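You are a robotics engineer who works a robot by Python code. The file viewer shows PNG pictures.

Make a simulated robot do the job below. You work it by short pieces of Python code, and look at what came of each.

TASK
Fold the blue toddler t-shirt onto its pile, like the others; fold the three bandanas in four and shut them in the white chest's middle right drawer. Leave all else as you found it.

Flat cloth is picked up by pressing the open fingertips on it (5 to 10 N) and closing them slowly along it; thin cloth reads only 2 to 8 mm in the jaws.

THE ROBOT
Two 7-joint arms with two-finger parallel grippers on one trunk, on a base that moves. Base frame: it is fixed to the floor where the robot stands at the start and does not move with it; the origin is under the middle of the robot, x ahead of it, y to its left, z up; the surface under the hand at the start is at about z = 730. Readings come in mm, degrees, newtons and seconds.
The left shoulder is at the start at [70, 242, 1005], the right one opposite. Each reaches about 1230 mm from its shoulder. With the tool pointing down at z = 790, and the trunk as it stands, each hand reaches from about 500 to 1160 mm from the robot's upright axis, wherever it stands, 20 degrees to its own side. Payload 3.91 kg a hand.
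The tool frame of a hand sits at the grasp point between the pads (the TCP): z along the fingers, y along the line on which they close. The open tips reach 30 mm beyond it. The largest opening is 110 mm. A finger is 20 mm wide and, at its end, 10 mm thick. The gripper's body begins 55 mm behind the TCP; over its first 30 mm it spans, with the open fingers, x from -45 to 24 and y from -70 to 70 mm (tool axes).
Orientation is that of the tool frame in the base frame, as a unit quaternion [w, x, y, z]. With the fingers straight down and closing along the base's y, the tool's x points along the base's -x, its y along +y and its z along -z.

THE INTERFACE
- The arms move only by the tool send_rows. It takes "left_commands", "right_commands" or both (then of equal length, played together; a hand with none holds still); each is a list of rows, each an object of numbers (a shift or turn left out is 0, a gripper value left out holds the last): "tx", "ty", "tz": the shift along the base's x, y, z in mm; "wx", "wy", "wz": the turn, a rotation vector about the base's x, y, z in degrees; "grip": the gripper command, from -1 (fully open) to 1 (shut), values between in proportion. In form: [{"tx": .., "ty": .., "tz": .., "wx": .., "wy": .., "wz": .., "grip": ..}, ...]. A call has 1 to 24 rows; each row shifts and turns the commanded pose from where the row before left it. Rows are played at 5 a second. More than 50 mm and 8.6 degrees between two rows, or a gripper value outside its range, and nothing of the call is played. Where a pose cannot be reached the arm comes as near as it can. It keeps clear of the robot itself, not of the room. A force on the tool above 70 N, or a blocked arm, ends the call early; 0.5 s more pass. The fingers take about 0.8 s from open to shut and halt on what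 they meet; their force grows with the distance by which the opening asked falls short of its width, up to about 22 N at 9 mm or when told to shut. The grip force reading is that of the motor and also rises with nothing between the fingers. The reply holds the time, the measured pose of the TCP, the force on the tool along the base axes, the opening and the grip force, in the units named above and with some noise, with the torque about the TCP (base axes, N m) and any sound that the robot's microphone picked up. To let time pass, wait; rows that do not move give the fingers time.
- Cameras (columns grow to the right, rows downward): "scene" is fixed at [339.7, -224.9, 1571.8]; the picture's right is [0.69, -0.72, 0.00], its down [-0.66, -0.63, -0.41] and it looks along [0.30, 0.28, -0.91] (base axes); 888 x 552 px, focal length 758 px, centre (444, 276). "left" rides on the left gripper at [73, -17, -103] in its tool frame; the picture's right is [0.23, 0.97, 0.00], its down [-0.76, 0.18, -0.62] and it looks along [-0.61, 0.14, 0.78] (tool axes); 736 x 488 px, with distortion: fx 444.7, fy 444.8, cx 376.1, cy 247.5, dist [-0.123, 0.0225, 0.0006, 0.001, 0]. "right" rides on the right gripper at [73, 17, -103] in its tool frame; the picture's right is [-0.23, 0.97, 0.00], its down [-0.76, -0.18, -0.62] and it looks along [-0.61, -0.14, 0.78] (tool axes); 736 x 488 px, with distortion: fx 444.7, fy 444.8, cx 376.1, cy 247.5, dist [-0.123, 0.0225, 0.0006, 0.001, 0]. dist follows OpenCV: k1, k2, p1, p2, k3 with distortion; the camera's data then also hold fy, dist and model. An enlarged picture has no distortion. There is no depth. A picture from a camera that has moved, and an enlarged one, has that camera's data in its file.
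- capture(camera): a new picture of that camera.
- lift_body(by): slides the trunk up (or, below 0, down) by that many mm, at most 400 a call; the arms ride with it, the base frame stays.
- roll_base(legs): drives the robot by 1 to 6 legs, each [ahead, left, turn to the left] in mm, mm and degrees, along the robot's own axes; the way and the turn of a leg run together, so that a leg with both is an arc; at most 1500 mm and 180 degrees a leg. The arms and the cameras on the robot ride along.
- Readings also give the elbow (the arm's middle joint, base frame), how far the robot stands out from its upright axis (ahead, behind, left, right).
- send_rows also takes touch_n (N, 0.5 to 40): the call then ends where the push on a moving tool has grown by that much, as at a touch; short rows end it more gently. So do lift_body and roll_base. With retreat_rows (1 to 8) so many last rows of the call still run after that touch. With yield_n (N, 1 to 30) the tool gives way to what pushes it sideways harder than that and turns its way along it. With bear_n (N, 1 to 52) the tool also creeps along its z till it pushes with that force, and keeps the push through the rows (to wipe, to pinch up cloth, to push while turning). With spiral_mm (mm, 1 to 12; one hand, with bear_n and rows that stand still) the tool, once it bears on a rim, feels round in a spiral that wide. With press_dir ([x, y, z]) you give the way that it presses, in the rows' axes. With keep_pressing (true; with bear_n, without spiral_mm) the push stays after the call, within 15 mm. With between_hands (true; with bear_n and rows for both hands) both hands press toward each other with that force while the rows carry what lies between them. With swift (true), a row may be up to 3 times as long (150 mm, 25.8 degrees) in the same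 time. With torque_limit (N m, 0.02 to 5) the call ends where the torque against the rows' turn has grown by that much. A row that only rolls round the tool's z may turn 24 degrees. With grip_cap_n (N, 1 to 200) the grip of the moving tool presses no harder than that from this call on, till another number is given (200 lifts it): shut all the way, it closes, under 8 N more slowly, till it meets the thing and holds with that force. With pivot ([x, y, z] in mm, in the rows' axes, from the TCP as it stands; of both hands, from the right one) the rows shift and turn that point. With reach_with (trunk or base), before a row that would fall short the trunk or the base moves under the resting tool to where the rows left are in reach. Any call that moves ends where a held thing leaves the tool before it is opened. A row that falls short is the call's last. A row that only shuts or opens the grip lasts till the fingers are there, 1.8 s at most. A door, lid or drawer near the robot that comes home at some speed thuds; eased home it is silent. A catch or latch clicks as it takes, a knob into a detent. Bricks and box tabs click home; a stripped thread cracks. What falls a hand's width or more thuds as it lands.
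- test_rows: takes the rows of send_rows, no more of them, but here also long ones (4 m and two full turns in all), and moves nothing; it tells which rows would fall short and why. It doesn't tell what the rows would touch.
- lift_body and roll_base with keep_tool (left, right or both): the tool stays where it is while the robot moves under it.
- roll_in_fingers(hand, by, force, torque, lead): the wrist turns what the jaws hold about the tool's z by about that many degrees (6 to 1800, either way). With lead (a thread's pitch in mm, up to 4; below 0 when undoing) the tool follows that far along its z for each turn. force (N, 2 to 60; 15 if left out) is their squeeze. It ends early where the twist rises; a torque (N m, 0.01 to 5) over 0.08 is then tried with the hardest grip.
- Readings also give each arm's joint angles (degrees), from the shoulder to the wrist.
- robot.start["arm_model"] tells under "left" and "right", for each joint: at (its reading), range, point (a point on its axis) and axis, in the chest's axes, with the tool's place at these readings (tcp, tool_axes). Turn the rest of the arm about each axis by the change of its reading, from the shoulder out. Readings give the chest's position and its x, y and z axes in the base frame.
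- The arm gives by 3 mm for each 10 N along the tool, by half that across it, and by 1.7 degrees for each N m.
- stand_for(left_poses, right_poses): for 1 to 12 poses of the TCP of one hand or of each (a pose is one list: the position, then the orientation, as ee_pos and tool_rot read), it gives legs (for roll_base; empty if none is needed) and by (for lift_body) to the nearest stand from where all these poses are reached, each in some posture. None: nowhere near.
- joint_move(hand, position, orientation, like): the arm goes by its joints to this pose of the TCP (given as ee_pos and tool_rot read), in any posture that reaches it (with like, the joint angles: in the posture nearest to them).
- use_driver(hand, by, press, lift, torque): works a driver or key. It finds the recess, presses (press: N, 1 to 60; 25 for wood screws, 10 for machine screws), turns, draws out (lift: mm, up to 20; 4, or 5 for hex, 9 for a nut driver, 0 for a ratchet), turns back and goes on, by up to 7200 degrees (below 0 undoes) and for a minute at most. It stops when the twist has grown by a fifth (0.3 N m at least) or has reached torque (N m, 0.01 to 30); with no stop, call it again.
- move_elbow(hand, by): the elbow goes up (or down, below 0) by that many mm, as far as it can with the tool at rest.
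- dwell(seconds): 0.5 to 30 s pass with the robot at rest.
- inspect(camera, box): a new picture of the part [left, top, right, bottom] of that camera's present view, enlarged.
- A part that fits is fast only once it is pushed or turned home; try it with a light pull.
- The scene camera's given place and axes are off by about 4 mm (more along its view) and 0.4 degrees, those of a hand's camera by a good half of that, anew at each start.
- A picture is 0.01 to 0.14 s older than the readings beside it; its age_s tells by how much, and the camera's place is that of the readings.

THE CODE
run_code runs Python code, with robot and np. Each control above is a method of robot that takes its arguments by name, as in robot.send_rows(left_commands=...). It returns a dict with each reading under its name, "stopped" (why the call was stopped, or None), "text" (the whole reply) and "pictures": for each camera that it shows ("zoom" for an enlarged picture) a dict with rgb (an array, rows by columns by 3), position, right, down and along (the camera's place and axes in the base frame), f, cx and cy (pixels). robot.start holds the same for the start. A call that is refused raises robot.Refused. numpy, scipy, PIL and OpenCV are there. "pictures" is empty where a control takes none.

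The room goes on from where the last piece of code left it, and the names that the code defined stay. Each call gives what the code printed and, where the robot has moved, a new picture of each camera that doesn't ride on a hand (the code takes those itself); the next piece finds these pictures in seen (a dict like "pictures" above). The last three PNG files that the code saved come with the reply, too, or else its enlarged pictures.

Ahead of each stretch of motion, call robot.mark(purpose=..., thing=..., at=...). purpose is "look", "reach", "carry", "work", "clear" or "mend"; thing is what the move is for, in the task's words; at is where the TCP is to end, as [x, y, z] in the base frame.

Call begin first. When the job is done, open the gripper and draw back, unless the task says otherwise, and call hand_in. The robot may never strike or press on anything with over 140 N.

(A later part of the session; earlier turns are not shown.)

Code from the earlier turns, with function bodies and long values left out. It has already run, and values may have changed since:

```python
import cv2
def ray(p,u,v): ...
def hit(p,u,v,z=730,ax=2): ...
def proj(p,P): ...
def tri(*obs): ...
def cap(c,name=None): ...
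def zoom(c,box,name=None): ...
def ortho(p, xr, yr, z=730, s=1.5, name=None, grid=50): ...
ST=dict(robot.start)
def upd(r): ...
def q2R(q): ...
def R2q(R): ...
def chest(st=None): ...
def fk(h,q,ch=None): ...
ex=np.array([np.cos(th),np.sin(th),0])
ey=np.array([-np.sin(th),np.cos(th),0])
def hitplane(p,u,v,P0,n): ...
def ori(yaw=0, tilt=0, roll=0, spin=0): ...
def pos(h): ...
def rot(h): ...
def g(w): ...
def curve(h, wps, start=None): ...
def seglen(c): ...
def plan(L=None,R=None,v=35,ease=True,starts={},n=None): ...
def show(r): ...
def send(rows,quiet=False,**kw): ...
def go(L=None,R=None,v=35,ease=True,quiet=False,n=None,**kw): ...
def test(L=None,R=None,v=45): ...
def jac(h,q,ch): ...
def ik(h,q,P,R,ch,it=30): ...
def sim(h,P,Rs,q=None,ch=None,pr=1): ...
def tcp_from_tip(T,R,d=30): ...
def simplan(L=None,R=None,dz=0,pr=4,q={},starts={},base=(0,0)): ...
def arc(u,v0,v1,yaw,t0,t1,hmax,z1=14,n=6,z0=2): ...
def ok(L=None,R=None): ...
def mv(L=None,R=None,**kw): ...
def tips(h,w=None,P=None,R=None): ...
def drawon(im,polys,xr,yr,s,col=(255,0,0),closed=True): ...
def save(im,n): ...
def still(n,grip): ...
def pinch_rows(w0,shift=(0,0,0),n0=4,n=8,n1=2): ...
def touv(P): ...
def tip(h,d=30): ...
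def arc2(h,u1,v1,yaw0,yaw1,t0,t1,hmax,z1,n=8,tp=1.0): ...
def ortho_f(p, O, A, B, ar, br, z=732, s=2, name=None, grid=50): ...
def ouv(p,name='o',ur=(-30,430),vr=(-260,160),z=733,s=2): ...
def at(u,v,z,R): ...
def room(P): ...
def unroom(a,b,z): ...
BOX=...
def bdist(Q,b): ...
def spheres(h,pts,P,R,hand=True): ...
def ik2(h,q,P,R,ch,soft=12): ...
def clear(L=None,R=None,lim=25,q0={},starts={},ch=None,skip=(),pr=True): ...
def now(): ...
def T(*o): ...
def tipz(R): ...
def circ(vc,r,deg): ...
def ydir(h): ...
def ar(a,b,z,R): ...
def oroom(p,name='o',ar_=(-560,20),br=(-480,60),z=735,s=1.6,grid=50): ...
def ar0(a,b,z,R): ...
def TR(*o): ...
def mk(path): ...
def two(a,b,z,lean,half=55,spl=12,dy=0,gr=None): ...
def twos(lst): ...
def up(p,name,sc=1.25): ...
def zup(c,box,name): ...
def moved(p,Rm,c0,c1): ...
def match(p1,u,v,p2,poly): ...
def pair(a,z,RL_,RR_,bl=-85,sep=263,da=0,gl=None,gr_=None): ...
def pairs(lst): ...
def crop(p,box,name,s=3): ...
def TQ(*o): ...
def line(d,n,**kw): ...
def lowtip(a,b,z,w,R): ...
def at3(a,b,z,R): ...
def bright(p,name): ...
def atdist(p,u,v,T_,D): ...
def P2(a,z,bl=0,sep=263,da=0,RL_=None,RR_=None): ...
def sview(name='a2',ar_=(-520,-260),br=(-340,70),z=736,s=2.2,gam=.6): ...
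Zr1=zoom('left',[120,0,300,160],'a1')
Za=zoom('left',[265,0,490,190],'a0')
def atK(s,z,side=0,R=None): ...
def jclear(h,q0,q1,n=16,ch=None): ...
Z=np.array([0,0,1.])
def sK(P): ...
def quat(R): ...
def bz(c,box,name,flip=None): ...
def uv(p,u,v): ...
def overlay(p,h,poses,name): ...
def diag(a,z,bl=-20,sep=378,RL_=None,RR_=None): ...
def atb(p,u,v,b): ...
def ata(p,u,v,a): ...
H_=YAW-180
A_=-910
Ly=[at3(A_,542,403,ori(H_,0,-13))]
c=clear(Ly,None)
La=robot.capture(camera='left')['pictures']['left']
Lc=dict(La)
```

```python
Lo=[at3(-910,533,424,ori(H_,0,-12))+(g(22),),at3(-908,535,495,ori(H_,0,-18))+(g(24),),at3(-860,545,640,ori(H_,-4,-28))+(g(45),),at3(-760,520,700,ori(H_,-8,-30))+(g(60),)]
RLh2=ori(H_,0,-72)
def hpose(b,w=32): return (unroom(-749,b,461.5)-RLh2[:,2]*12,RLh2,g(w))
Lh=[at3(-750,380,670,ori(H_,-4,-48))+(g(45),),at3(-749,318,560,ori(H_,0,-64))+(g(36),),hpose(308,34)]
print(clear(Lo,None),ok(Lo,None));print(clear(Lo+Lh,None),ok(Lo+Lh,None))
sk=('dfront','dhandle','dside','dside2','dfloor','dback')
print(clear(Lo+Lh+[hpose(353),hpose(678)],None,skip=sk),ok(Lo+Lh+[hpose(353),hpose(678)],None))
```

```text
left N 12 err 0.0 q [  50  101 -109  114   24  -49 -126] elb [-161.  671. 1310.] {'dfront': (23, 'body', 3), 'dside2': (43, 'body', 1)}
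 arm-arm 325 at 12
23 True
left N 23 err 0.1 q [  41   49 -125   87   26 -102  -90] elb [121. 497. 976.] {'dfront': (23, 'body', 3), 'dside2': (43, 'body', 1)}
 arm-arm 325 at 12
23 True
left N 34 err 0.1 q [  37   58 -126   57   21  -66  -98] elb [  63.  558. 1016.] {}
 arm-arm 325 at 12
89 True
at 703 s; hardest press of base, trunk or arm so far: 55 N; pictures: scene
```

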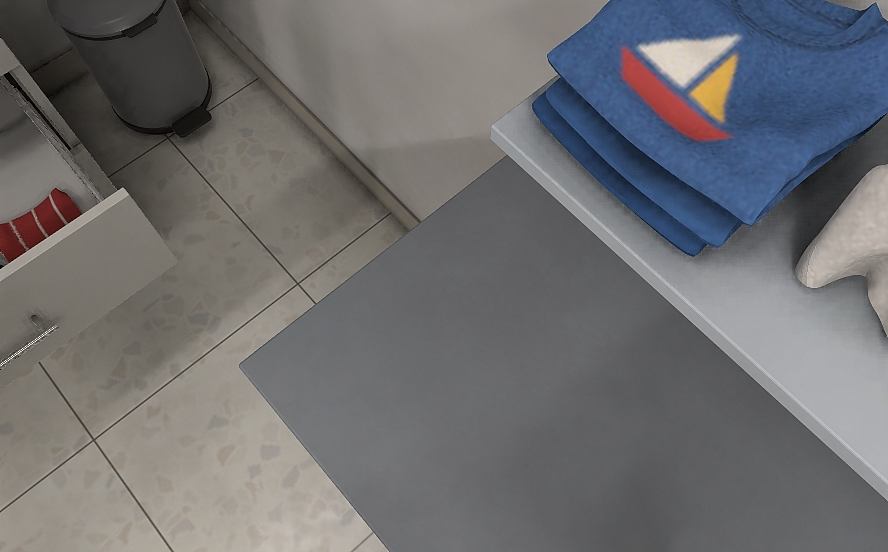

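```python
robot.mark(purpose='clear',thing='purple bandana',at=[float(x) for x in Lo[-1][0]])
send({'left_commands':[dict(grip=g(22))]},quiet=True)
mv(Lo,None,v=32)
La=robot.capture(camera='left')['pictures']['left'];save((255*(La['rgb'][::-1,::-1]/255.)**.6).astype(np.uint8),'l');La['flip']=True
Lc=dict(La);Lc['rgb']=(255*(La['rgb']/255.)**.6).astype(np.uint8)
oroom(Lc,'d',(-1020,-500),(400,780),z=386,s=1.9,grid=20)
```

```text
t 706.9 stopped: None
  left [136.6, 663.2, 725.6] F [1.3, -0.4, -0.6] w 62.6 gf 0.1 elb [-148.2, 664.8, 1317.1] q [44, 100, -103, 113, 22, -48, -124]
  right [397.6, -463.7, 929.4] F [-0.1, 0.0, 0.4] w 60.0 gf 0.1 elb [57.7, -846.1, 1221.5] q [79, 63, -97, 124, 61, -77, -4]
  chest [-219.9, -109.4, 1278.8] base [-227.3, -114.3, -4.4]
at 707 s; hardest press of base, trunk or arm so far: 55 N; pictures: scene, l.png, d.png
```

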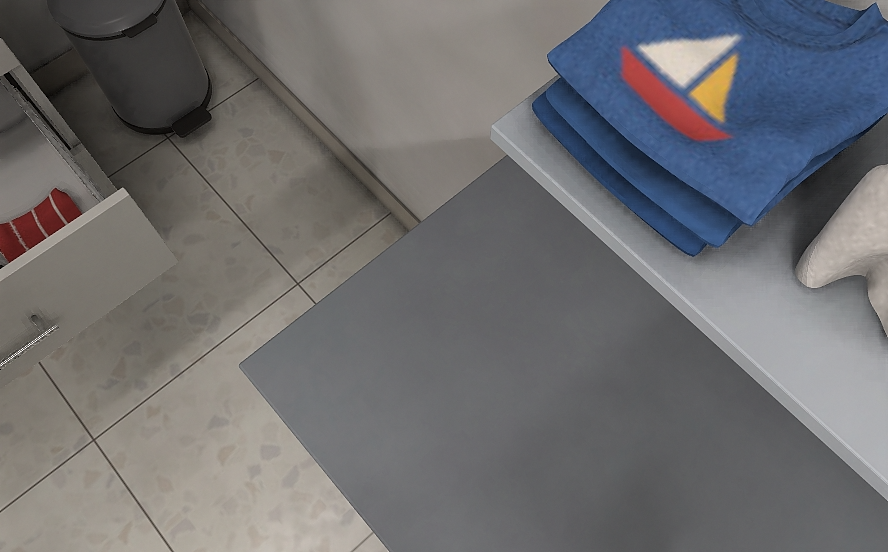

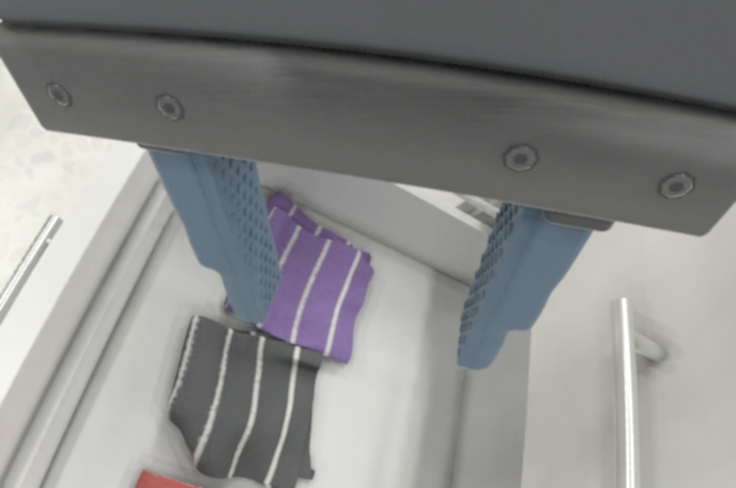

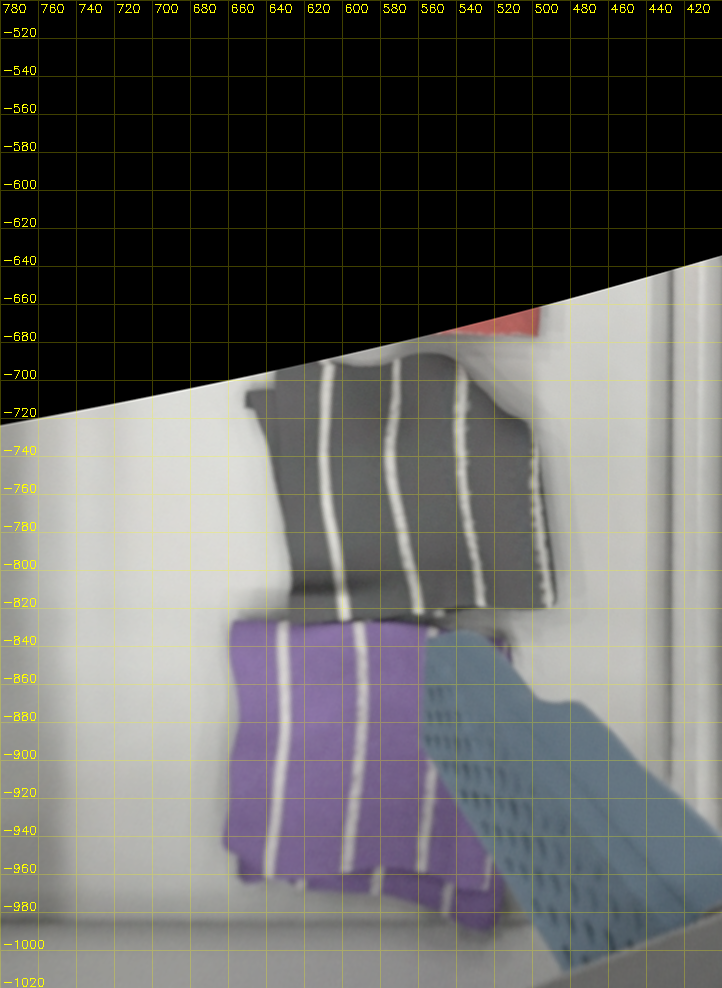

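```python
Lz=bz('left',[340,110,530,310],'l');Lz2=bz('left',[400,0,610,190],'l2');Sz=bz('scene',[0,150,130,290],'s')
```

```text
at 707 s; hardest press of base, trunk or arm so far: 55 N; pictures: l.png, l2.png, s.png
```

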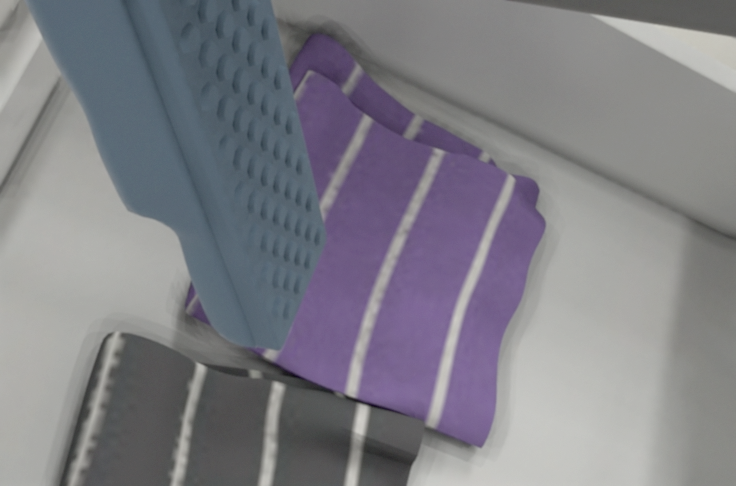

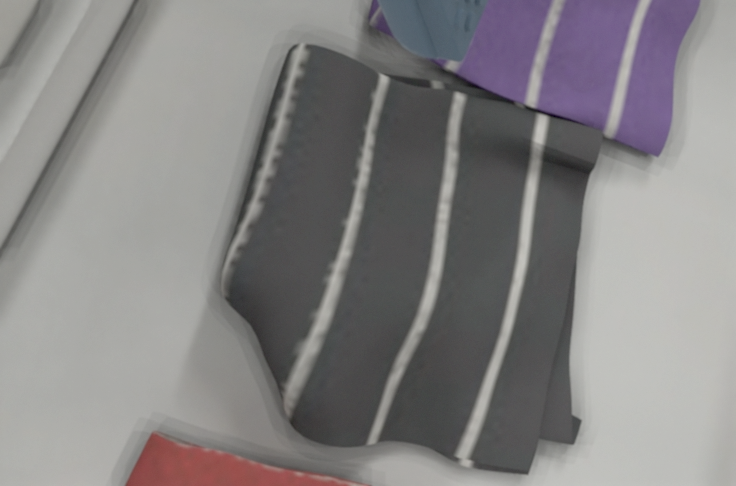

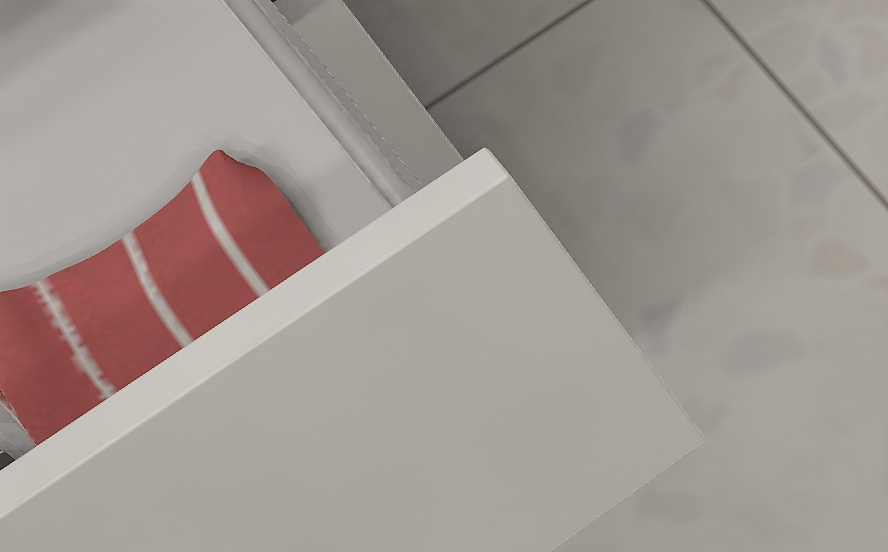

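```python
Za_=dict(Za,flip=True);print(Za['rgb'].shape)
for nm,a_,b_ in [('s3 at dog-ear',(572,378),(289,408)),('s2 spine',(578,268),(373,441)),('s1 spine',(572,162),(466,458)),('s3 open',(150,342),(384,77)),('s2 open',(166,232),(459,95)),('s1 open',(186,117),(541,114)),('far spine corner',(570,92),(529,472))]:
    X_,e=tri(uv(Za_,*a_),uv(Lz2,*b_));print(nm,room(X_).round(),e)
```

```text
(486, 736, 3)
s3 at dog-ear [[-693.  537.  378.]] [2.7, 2.7]
s2 spine [[-688.  574.  366.]] [2.1, 2.1]
s1 spine [[-690.  615.  360.]] [2.2, 2.2]
s3 open [[-829.  532.  340.]] [1.1, 1.1]
s2 open [[-832.  568.  342.]] [0.7, 0.7]
s1 open [[-834.  606.  357.]] [0.3, 0.3]
far spine corner [[-690.  645.  357.]] [1.9, 1.9]
at 707 s; hardest press of base, trunk or arm so far: 55 N; pictures: none, as the robot has not moved
```

```python
Zr_=dict(Zr1,flip=True);print(Zr1['rgb'].shape)
k=Zr1['rgb'].shape[1]/736
for nm,a_,b_ in [('s3',(492,139),(38,280)),('s2',(590,224),(127,235)),('s1',(692,264),(195,175))]:
    X_,e=tri(uv(Zr_,a_[0]*k,a_[1]*k),uv(Sz,*b_));print(nm,room(X_).round(),e)
print([room(hit(*uv(Zr_,407*k,66*k),z)).round() for z in (390,400,410,420,430)])
save((255*(Zr1['rgb'][::-1,::-1]/255.)**.6).astype(np.uint8),'zr')
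Sz2=bz('scene',[0,200,70,280],'s')
```

```text
(486, 736, 3)
s3 [[-641.  629.  386.]] [2.7, 2.7]
s2 [[-600.  627.  382.]] [2.7, 2.7]
s1 [[-561.  632.  384.]] [2.2, 2.2]
[array([[-671.,  635.,  390.]]), array([[-684.,  626.,  400.]]), array([[-698.,  617.,  410.]]), array([[-711.,  609.,  420.]]), array([[-724.,  600.,  430.]])]
at 707 s; hardest press of base, trunk or arm so far: 55 N; pictures: zr.png, s.png
```

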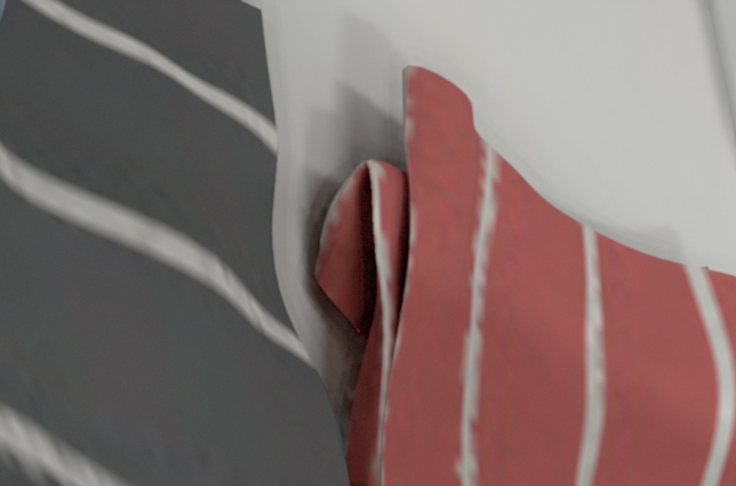

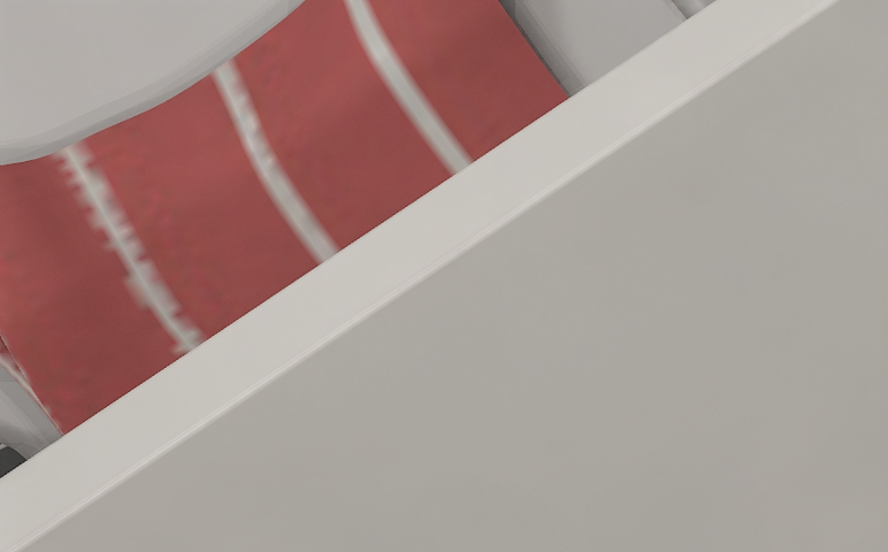

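```python
for nm,a_,b_,c_ in [('s1 spine',(572,162),(276,143),(466,458)),('s2 spine',(578,268),(310,360),(373,441)),('corner',(570,92),(262,10),(529,472))]:
    X_,e=tri(uv(Za_,*a_),uv(Zr_,*b_));X2,e2=tri(uv(Zr_,*b_),uv(Lz2,*c_));print(nm,room(X_).round(),e,room(X2).round(),e2)
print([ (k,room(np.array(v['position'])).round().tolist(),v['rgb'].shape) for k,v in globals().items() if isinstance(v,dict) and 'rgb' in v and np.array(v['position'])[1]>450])
```

```text
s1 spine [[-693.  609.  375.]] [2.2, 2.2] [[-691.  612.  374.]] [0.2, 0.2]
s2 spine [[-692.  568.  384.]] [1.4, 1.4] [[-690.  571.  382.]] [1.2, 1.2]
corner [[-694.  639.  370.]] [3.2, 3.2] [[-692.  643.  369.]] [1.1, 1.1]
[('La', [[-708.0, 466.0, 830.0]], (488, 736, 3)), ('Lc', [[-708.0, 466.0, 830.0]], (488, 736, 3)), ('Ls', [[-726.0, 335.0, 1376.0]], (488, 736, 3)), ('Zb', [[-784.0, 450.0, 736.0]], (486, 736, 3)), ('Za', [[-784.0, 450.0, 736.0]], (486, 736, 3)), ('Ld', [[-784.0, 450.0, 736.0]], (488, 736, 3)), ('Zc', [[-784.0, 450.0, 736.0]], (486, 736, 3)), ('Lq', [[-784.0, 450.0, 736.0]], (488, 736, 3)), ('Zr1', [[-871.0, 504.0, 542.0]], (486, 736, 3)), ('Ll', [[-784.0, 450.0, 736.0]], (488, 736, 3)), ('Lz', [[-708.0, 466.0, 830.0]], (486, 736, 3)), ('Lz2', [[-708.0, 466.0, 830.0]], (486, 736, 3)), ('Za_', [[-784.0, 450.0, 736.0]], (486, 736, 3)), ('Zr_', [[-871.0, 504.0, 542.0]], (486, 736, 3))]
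at 707 s; hardest press of base, trunk or arm so far: 55 N; pictures: none, as the robot has not moved
```

```python
c=clear(Lh,None)
robot.mark(purpose='reach',thing="white chest's middle right drawer",at=[float(x) for x in hpose(353)[0]])
if c>15: mv(Lh,None)
Lb=bz('left',[100,0,640,360],'l')
im=(255*(Lb['rgb']/255.)**.6).astype(np.uint8).copy()
for x in proj(Lb,np.array([unroom(a,353,461.5) for a in range(-830,-660,10)])): cv2.circle(im,(int(x[0]),int(x[1])),2,(255,0,0),-1)
save(np.ascontiguousarray(im[::-1,::-1]),'l')
```

```text
left N 13 err 0.1 q [  40   49 -123   87   24 -103  -91] elb [114. 500. 975.] {}
 arm-arm 325 at 10
t 710.9 stopped: None
  left [139.3, 451.6, 464.6] F [-0.2, -0.4, 1.0] w 34.2 gf 0.0 elb [71.1, 507.9, 962.4] q [32, 51, -111, 86, 18, -104, -97]
  right [397.8, -464.6, 928.7] F [0.3, 0.0, -1.0] w 60.0 gf 0.0 elb [62.5, -843.4, 1220.6] q [79, 63, -97, 124, 61, -77, -4]
  chest [-219.3, -111.0, 1280.9] base [-227.3, -114.3, -4.4]
at 711 s; hardest press of base, trunk or arm so far: 55 N; pictures: scene, l.png
```

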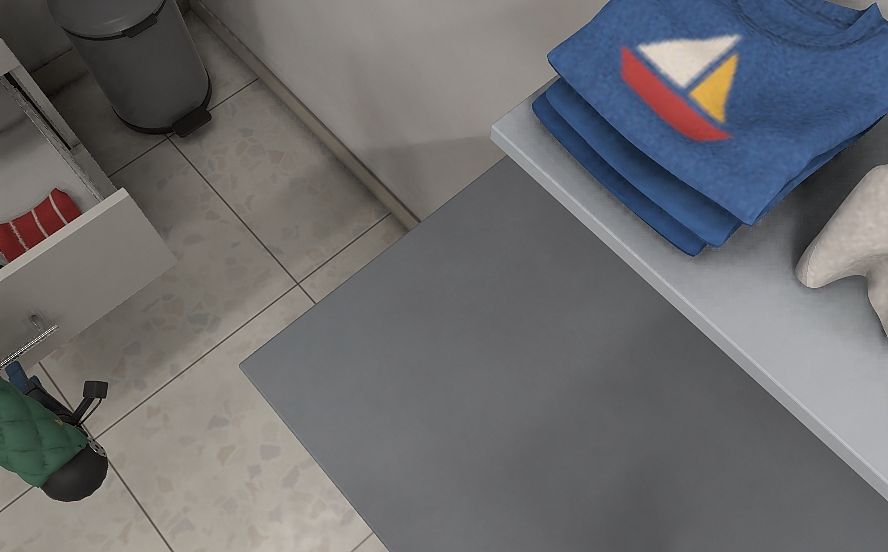

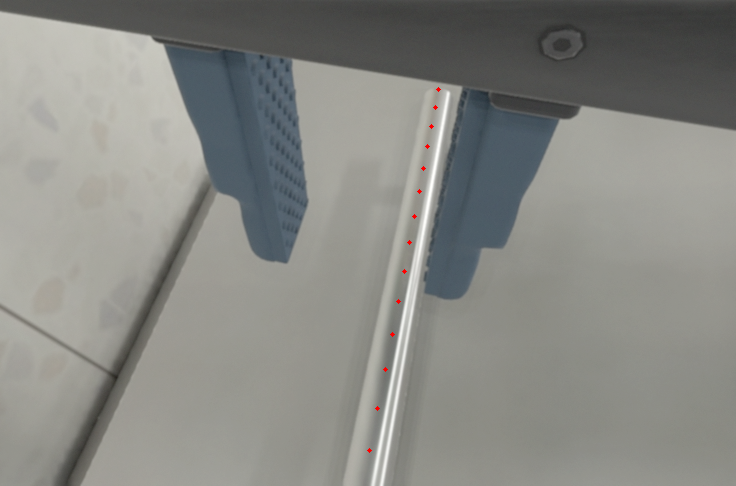

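```python
robot.mark(purpose='reach',thing="white chest's middle right drawer",at=[float(x) for x in hpose(353)[0]])
mv([hpose(353,32)],None,v=22,quiet=True)
r=send({'left_commands':[dict(grip=1)]},grip_cap_n=18)
print(room(pos('left')).round(1))
if 6<ST['left_gripper_width']<18:
    robot.mark(purpose='work',thing="white chest's middle right drawer",at=[float(x) for x in hpose(678)[0]])
    r=mv([hpose(658)[:2]],None,v=30)
    print(room(pos('left')).round(1))
```

```text
t 713.4 stopped: None
  left [136.6, 496.1, 464.4] F [-2.1, -1.2, 0.6] w 11.9 gf 18.0 elb [64.8, 525.4, 976.3] q [32, 54, -111, 84, 16, -100, -97]
  right [397.8, -464.2, 928.8] F [-0.6, -0.1, 0.7] w 60.0 gf 0.0 elb [62.5, -843.4, 1220.6] q [79, 63, -97, 124, 61, -77, -4]
  chest [-218.6, -111.1, 1279.7] base [-227.3, -114.3, -4.4]
[[-752.4  340.1  464.4]]
t 716.2 stopped: None
  left [163.0, 804.9, 465.8] F [-5.9, 0.1, -0.2] w 11.9 gf 18.4 elb [33.4, 562.8, 1011.2] q [30, 60, -112, 58, 15, -69, -102]
  right [397.8, -462.6, 930.2] F [0.6, -0.1, -0.2] w 60.0 gf 0.2 elb [62.5, -843.4, 1220.6] q [79, 63, -97, 124, 61, -77, -4]
  chest [-219.5, -110.2, 1279.3] base [-227.3, -114.3, -4.4]
[[-750.3  650.   465.8]]
at 716 s; hardest press of base, trunk or arm so far: 55 N; pictures: scene
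```

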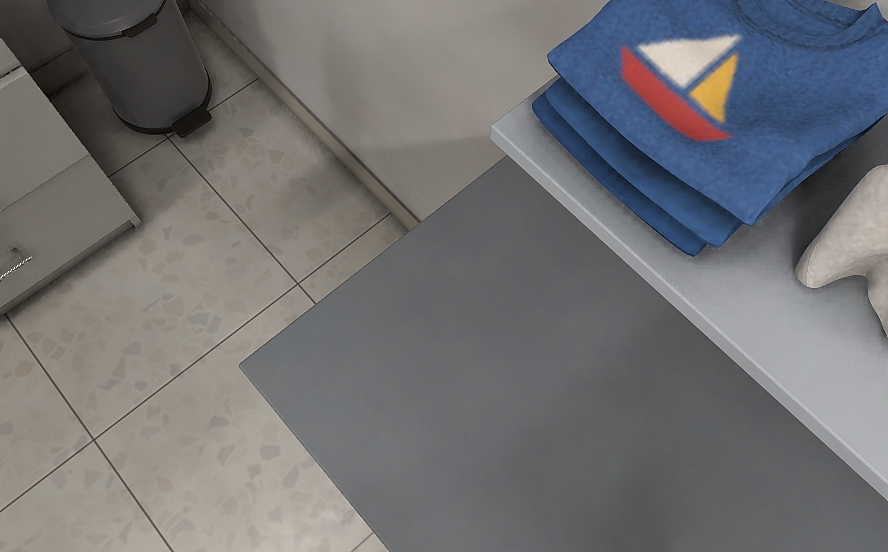

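```python
r=send({'left_commands':line(ey*28+ex*-1,8)},touch_n=9)
print(room(pos('left')).round(1));print(r['text'][-600:])
Sz=bz('scene',[0,20,190,320],'s');Lb=bz('left',[0,0,736,488],'l')
```

```text
t 718.3 stopped: stopped in row 8 (left hand): the force on the tool changed by as much as was asked; the commanded pose now lies on the row's line, as far along as the tool got
  left [163.6, 823.4, 463.9] F [-4.0, -1.3, -0.7] w 11.9 gf 17.7 elb [33.1, 563.8, 1007.8] q [30, 59, -112, 55, 15, -66, -102]
  right [397.8, -462.3, 930.3] F [0.2, -0.6, 0.1] w 60.0 gf 0.0 elb [62.5, -843.4, 1220.6] q [79, 63, -97, 124, 61, -77, -4]
  chest [-219.8, -109.4, 1280.6] base [-227.2, -114.3, -4.4]
[[-751.2  668.5  463.9]]

right_elbow: [62.5, -843.4, 1220.6]
left joints allow a turn about the tool's z of: [80.0, -300.0]
trunk travel left (down, up): [-726.0, 214.0]
robot x, y, heading: [-227.2, -114.3, -4.4]
stands out: [695.0, 270.0, 993.0, 790.0]
chest position: [-219.8, -109.4, 1280.6]
chest axes: [[0.9973, -0.0725, -0.0062], [0.0725, 0.9974, -0.002], [0.0063, 0.0016, 1.0]]
heard: click
hardest press of base, trunk or arm so far: 55 N
stops so far: 1
stopped in row 8 (left hand): the force on the tool changed by as much as was asked; the commanded pose now lies on the row's line, as far along as the tool got
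at 718 s; hardest press of base, trunk or arm so far: 55 N; pictures: scene, s.png, l.png
```

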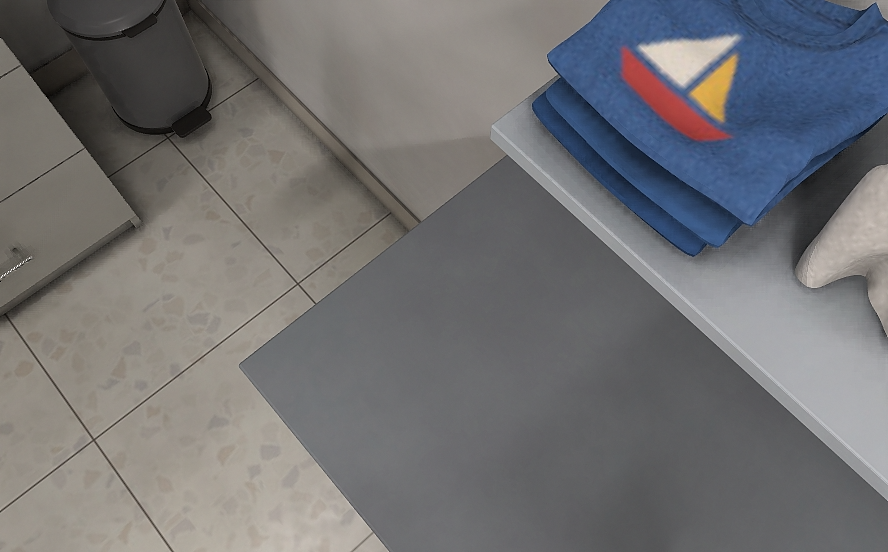

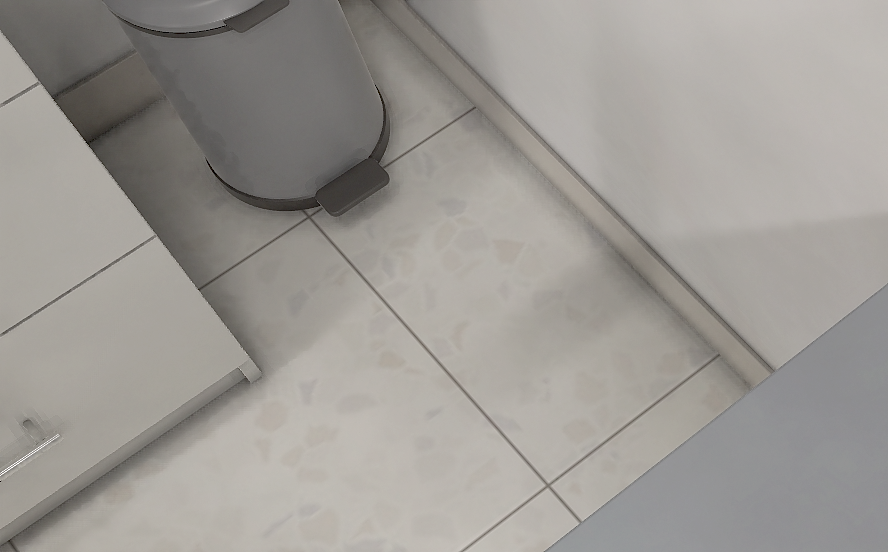

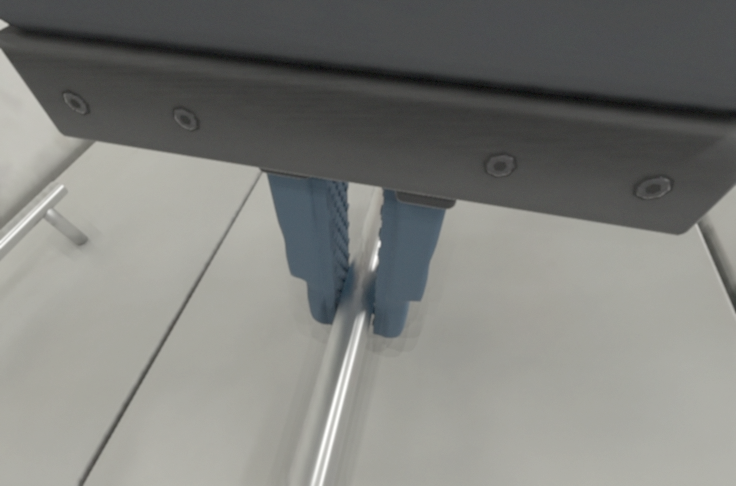

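```python
for k in ('dfront','dhandle','dside','dside2','dfloor','dback','chestL','chestR'): BOX.pop(k,None)
BOX['chest']=([-1630,712,0],[-440,1250,830])
P_=pos('left');zt=RLh2[:,2]
Lw=[(P_-zt*50,RLh2,g(36)),(P_-zt*120+Z*25,ori(H_,0,-68),g(70)),(P_-zt*200+Z*90,ori(H_,0,-60),g(100))]
c=clear(Lw,None)
robot.mark(purpose='clear',thing="white chest's middle right drawer",at=[float(x) for x in Lw[-1][0]])
send({'left_commands':[dict(grip=g(34))]},quiet=True,grip_cap_n=200)
if c>15: mv(Lw,None)
Lb=bz('left',[0,0,736,488],'l');Sz=bz('scene',[480,0,888,300],'s');Sz2=bz('scene',[0,20,130,240],'s2')
```

```text
left N 9 err 0.0 q [  41   78 -110  102   14  -85 -108] elb [ -18.  644. 1161.] {}
 arm-arm 325 at 9
t 722.3 stopped: None
  left [151.0, 637.1, 615.1] F [-0.2, 0.4, 0.2] w 99.9 gf 0.0 elb [-14.9, 642.1, 1160.9] q [40, 78, -109, 101, 14, -84, -108]
  right [397.6, -462.8, 930.0] F [-0.2, -0.6, 0.2] w 60.0 gf 0.0 elb [62.5, -843.4, 1220.6] q [79, 63, -97, 124, 61, -77, -4]
  chest [-218.5, -110.3, 1279.8] base [-227.3, -114.3, -4.4]
at 722 s; hardest press of base, trunk or arm so far: 55 N; pictures: scene, l.png, s.png, s2.png
```

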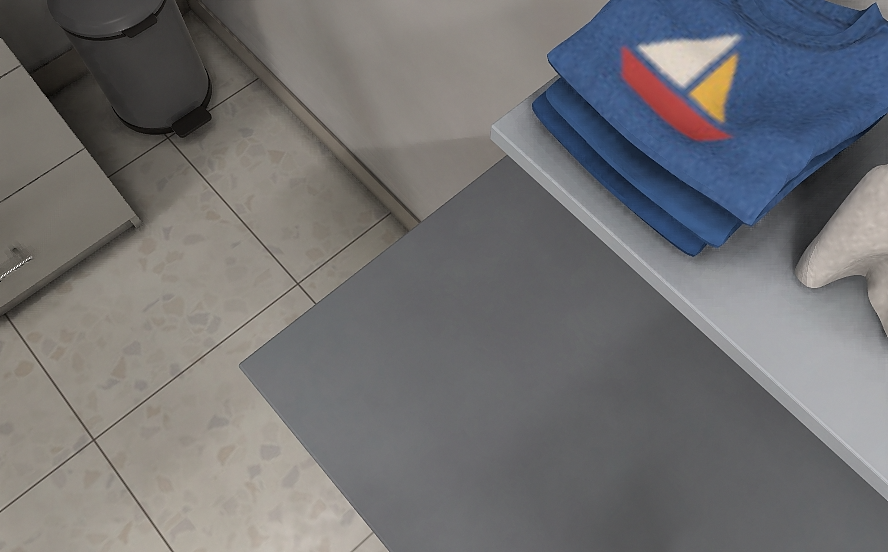

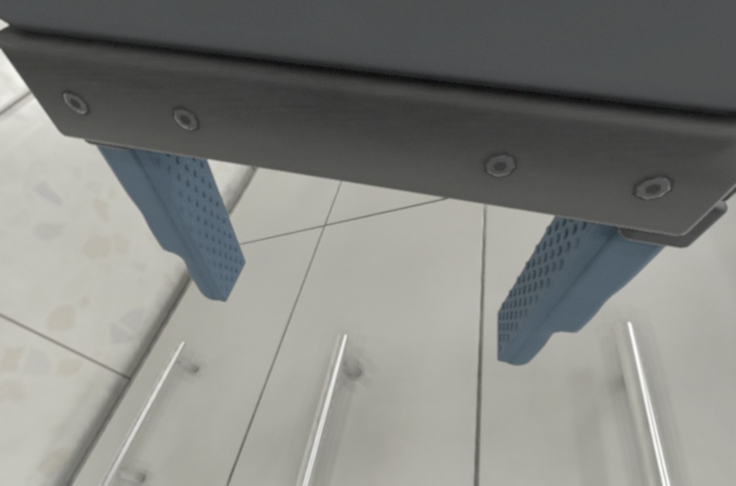

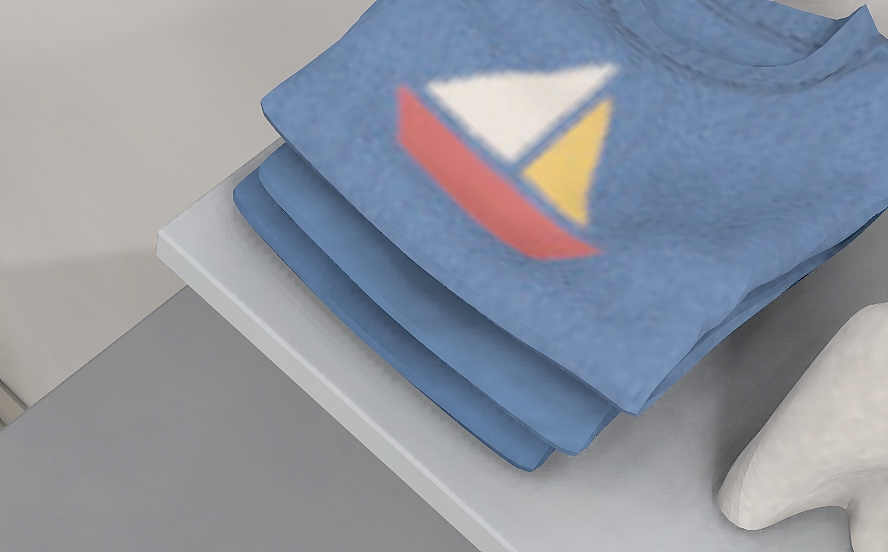

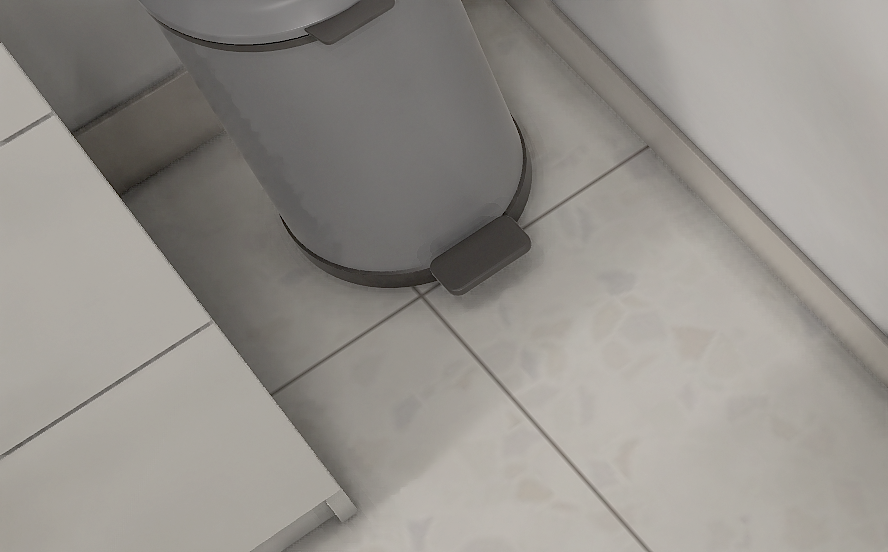

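Request:
hand_in()

```text
Handed in.
```

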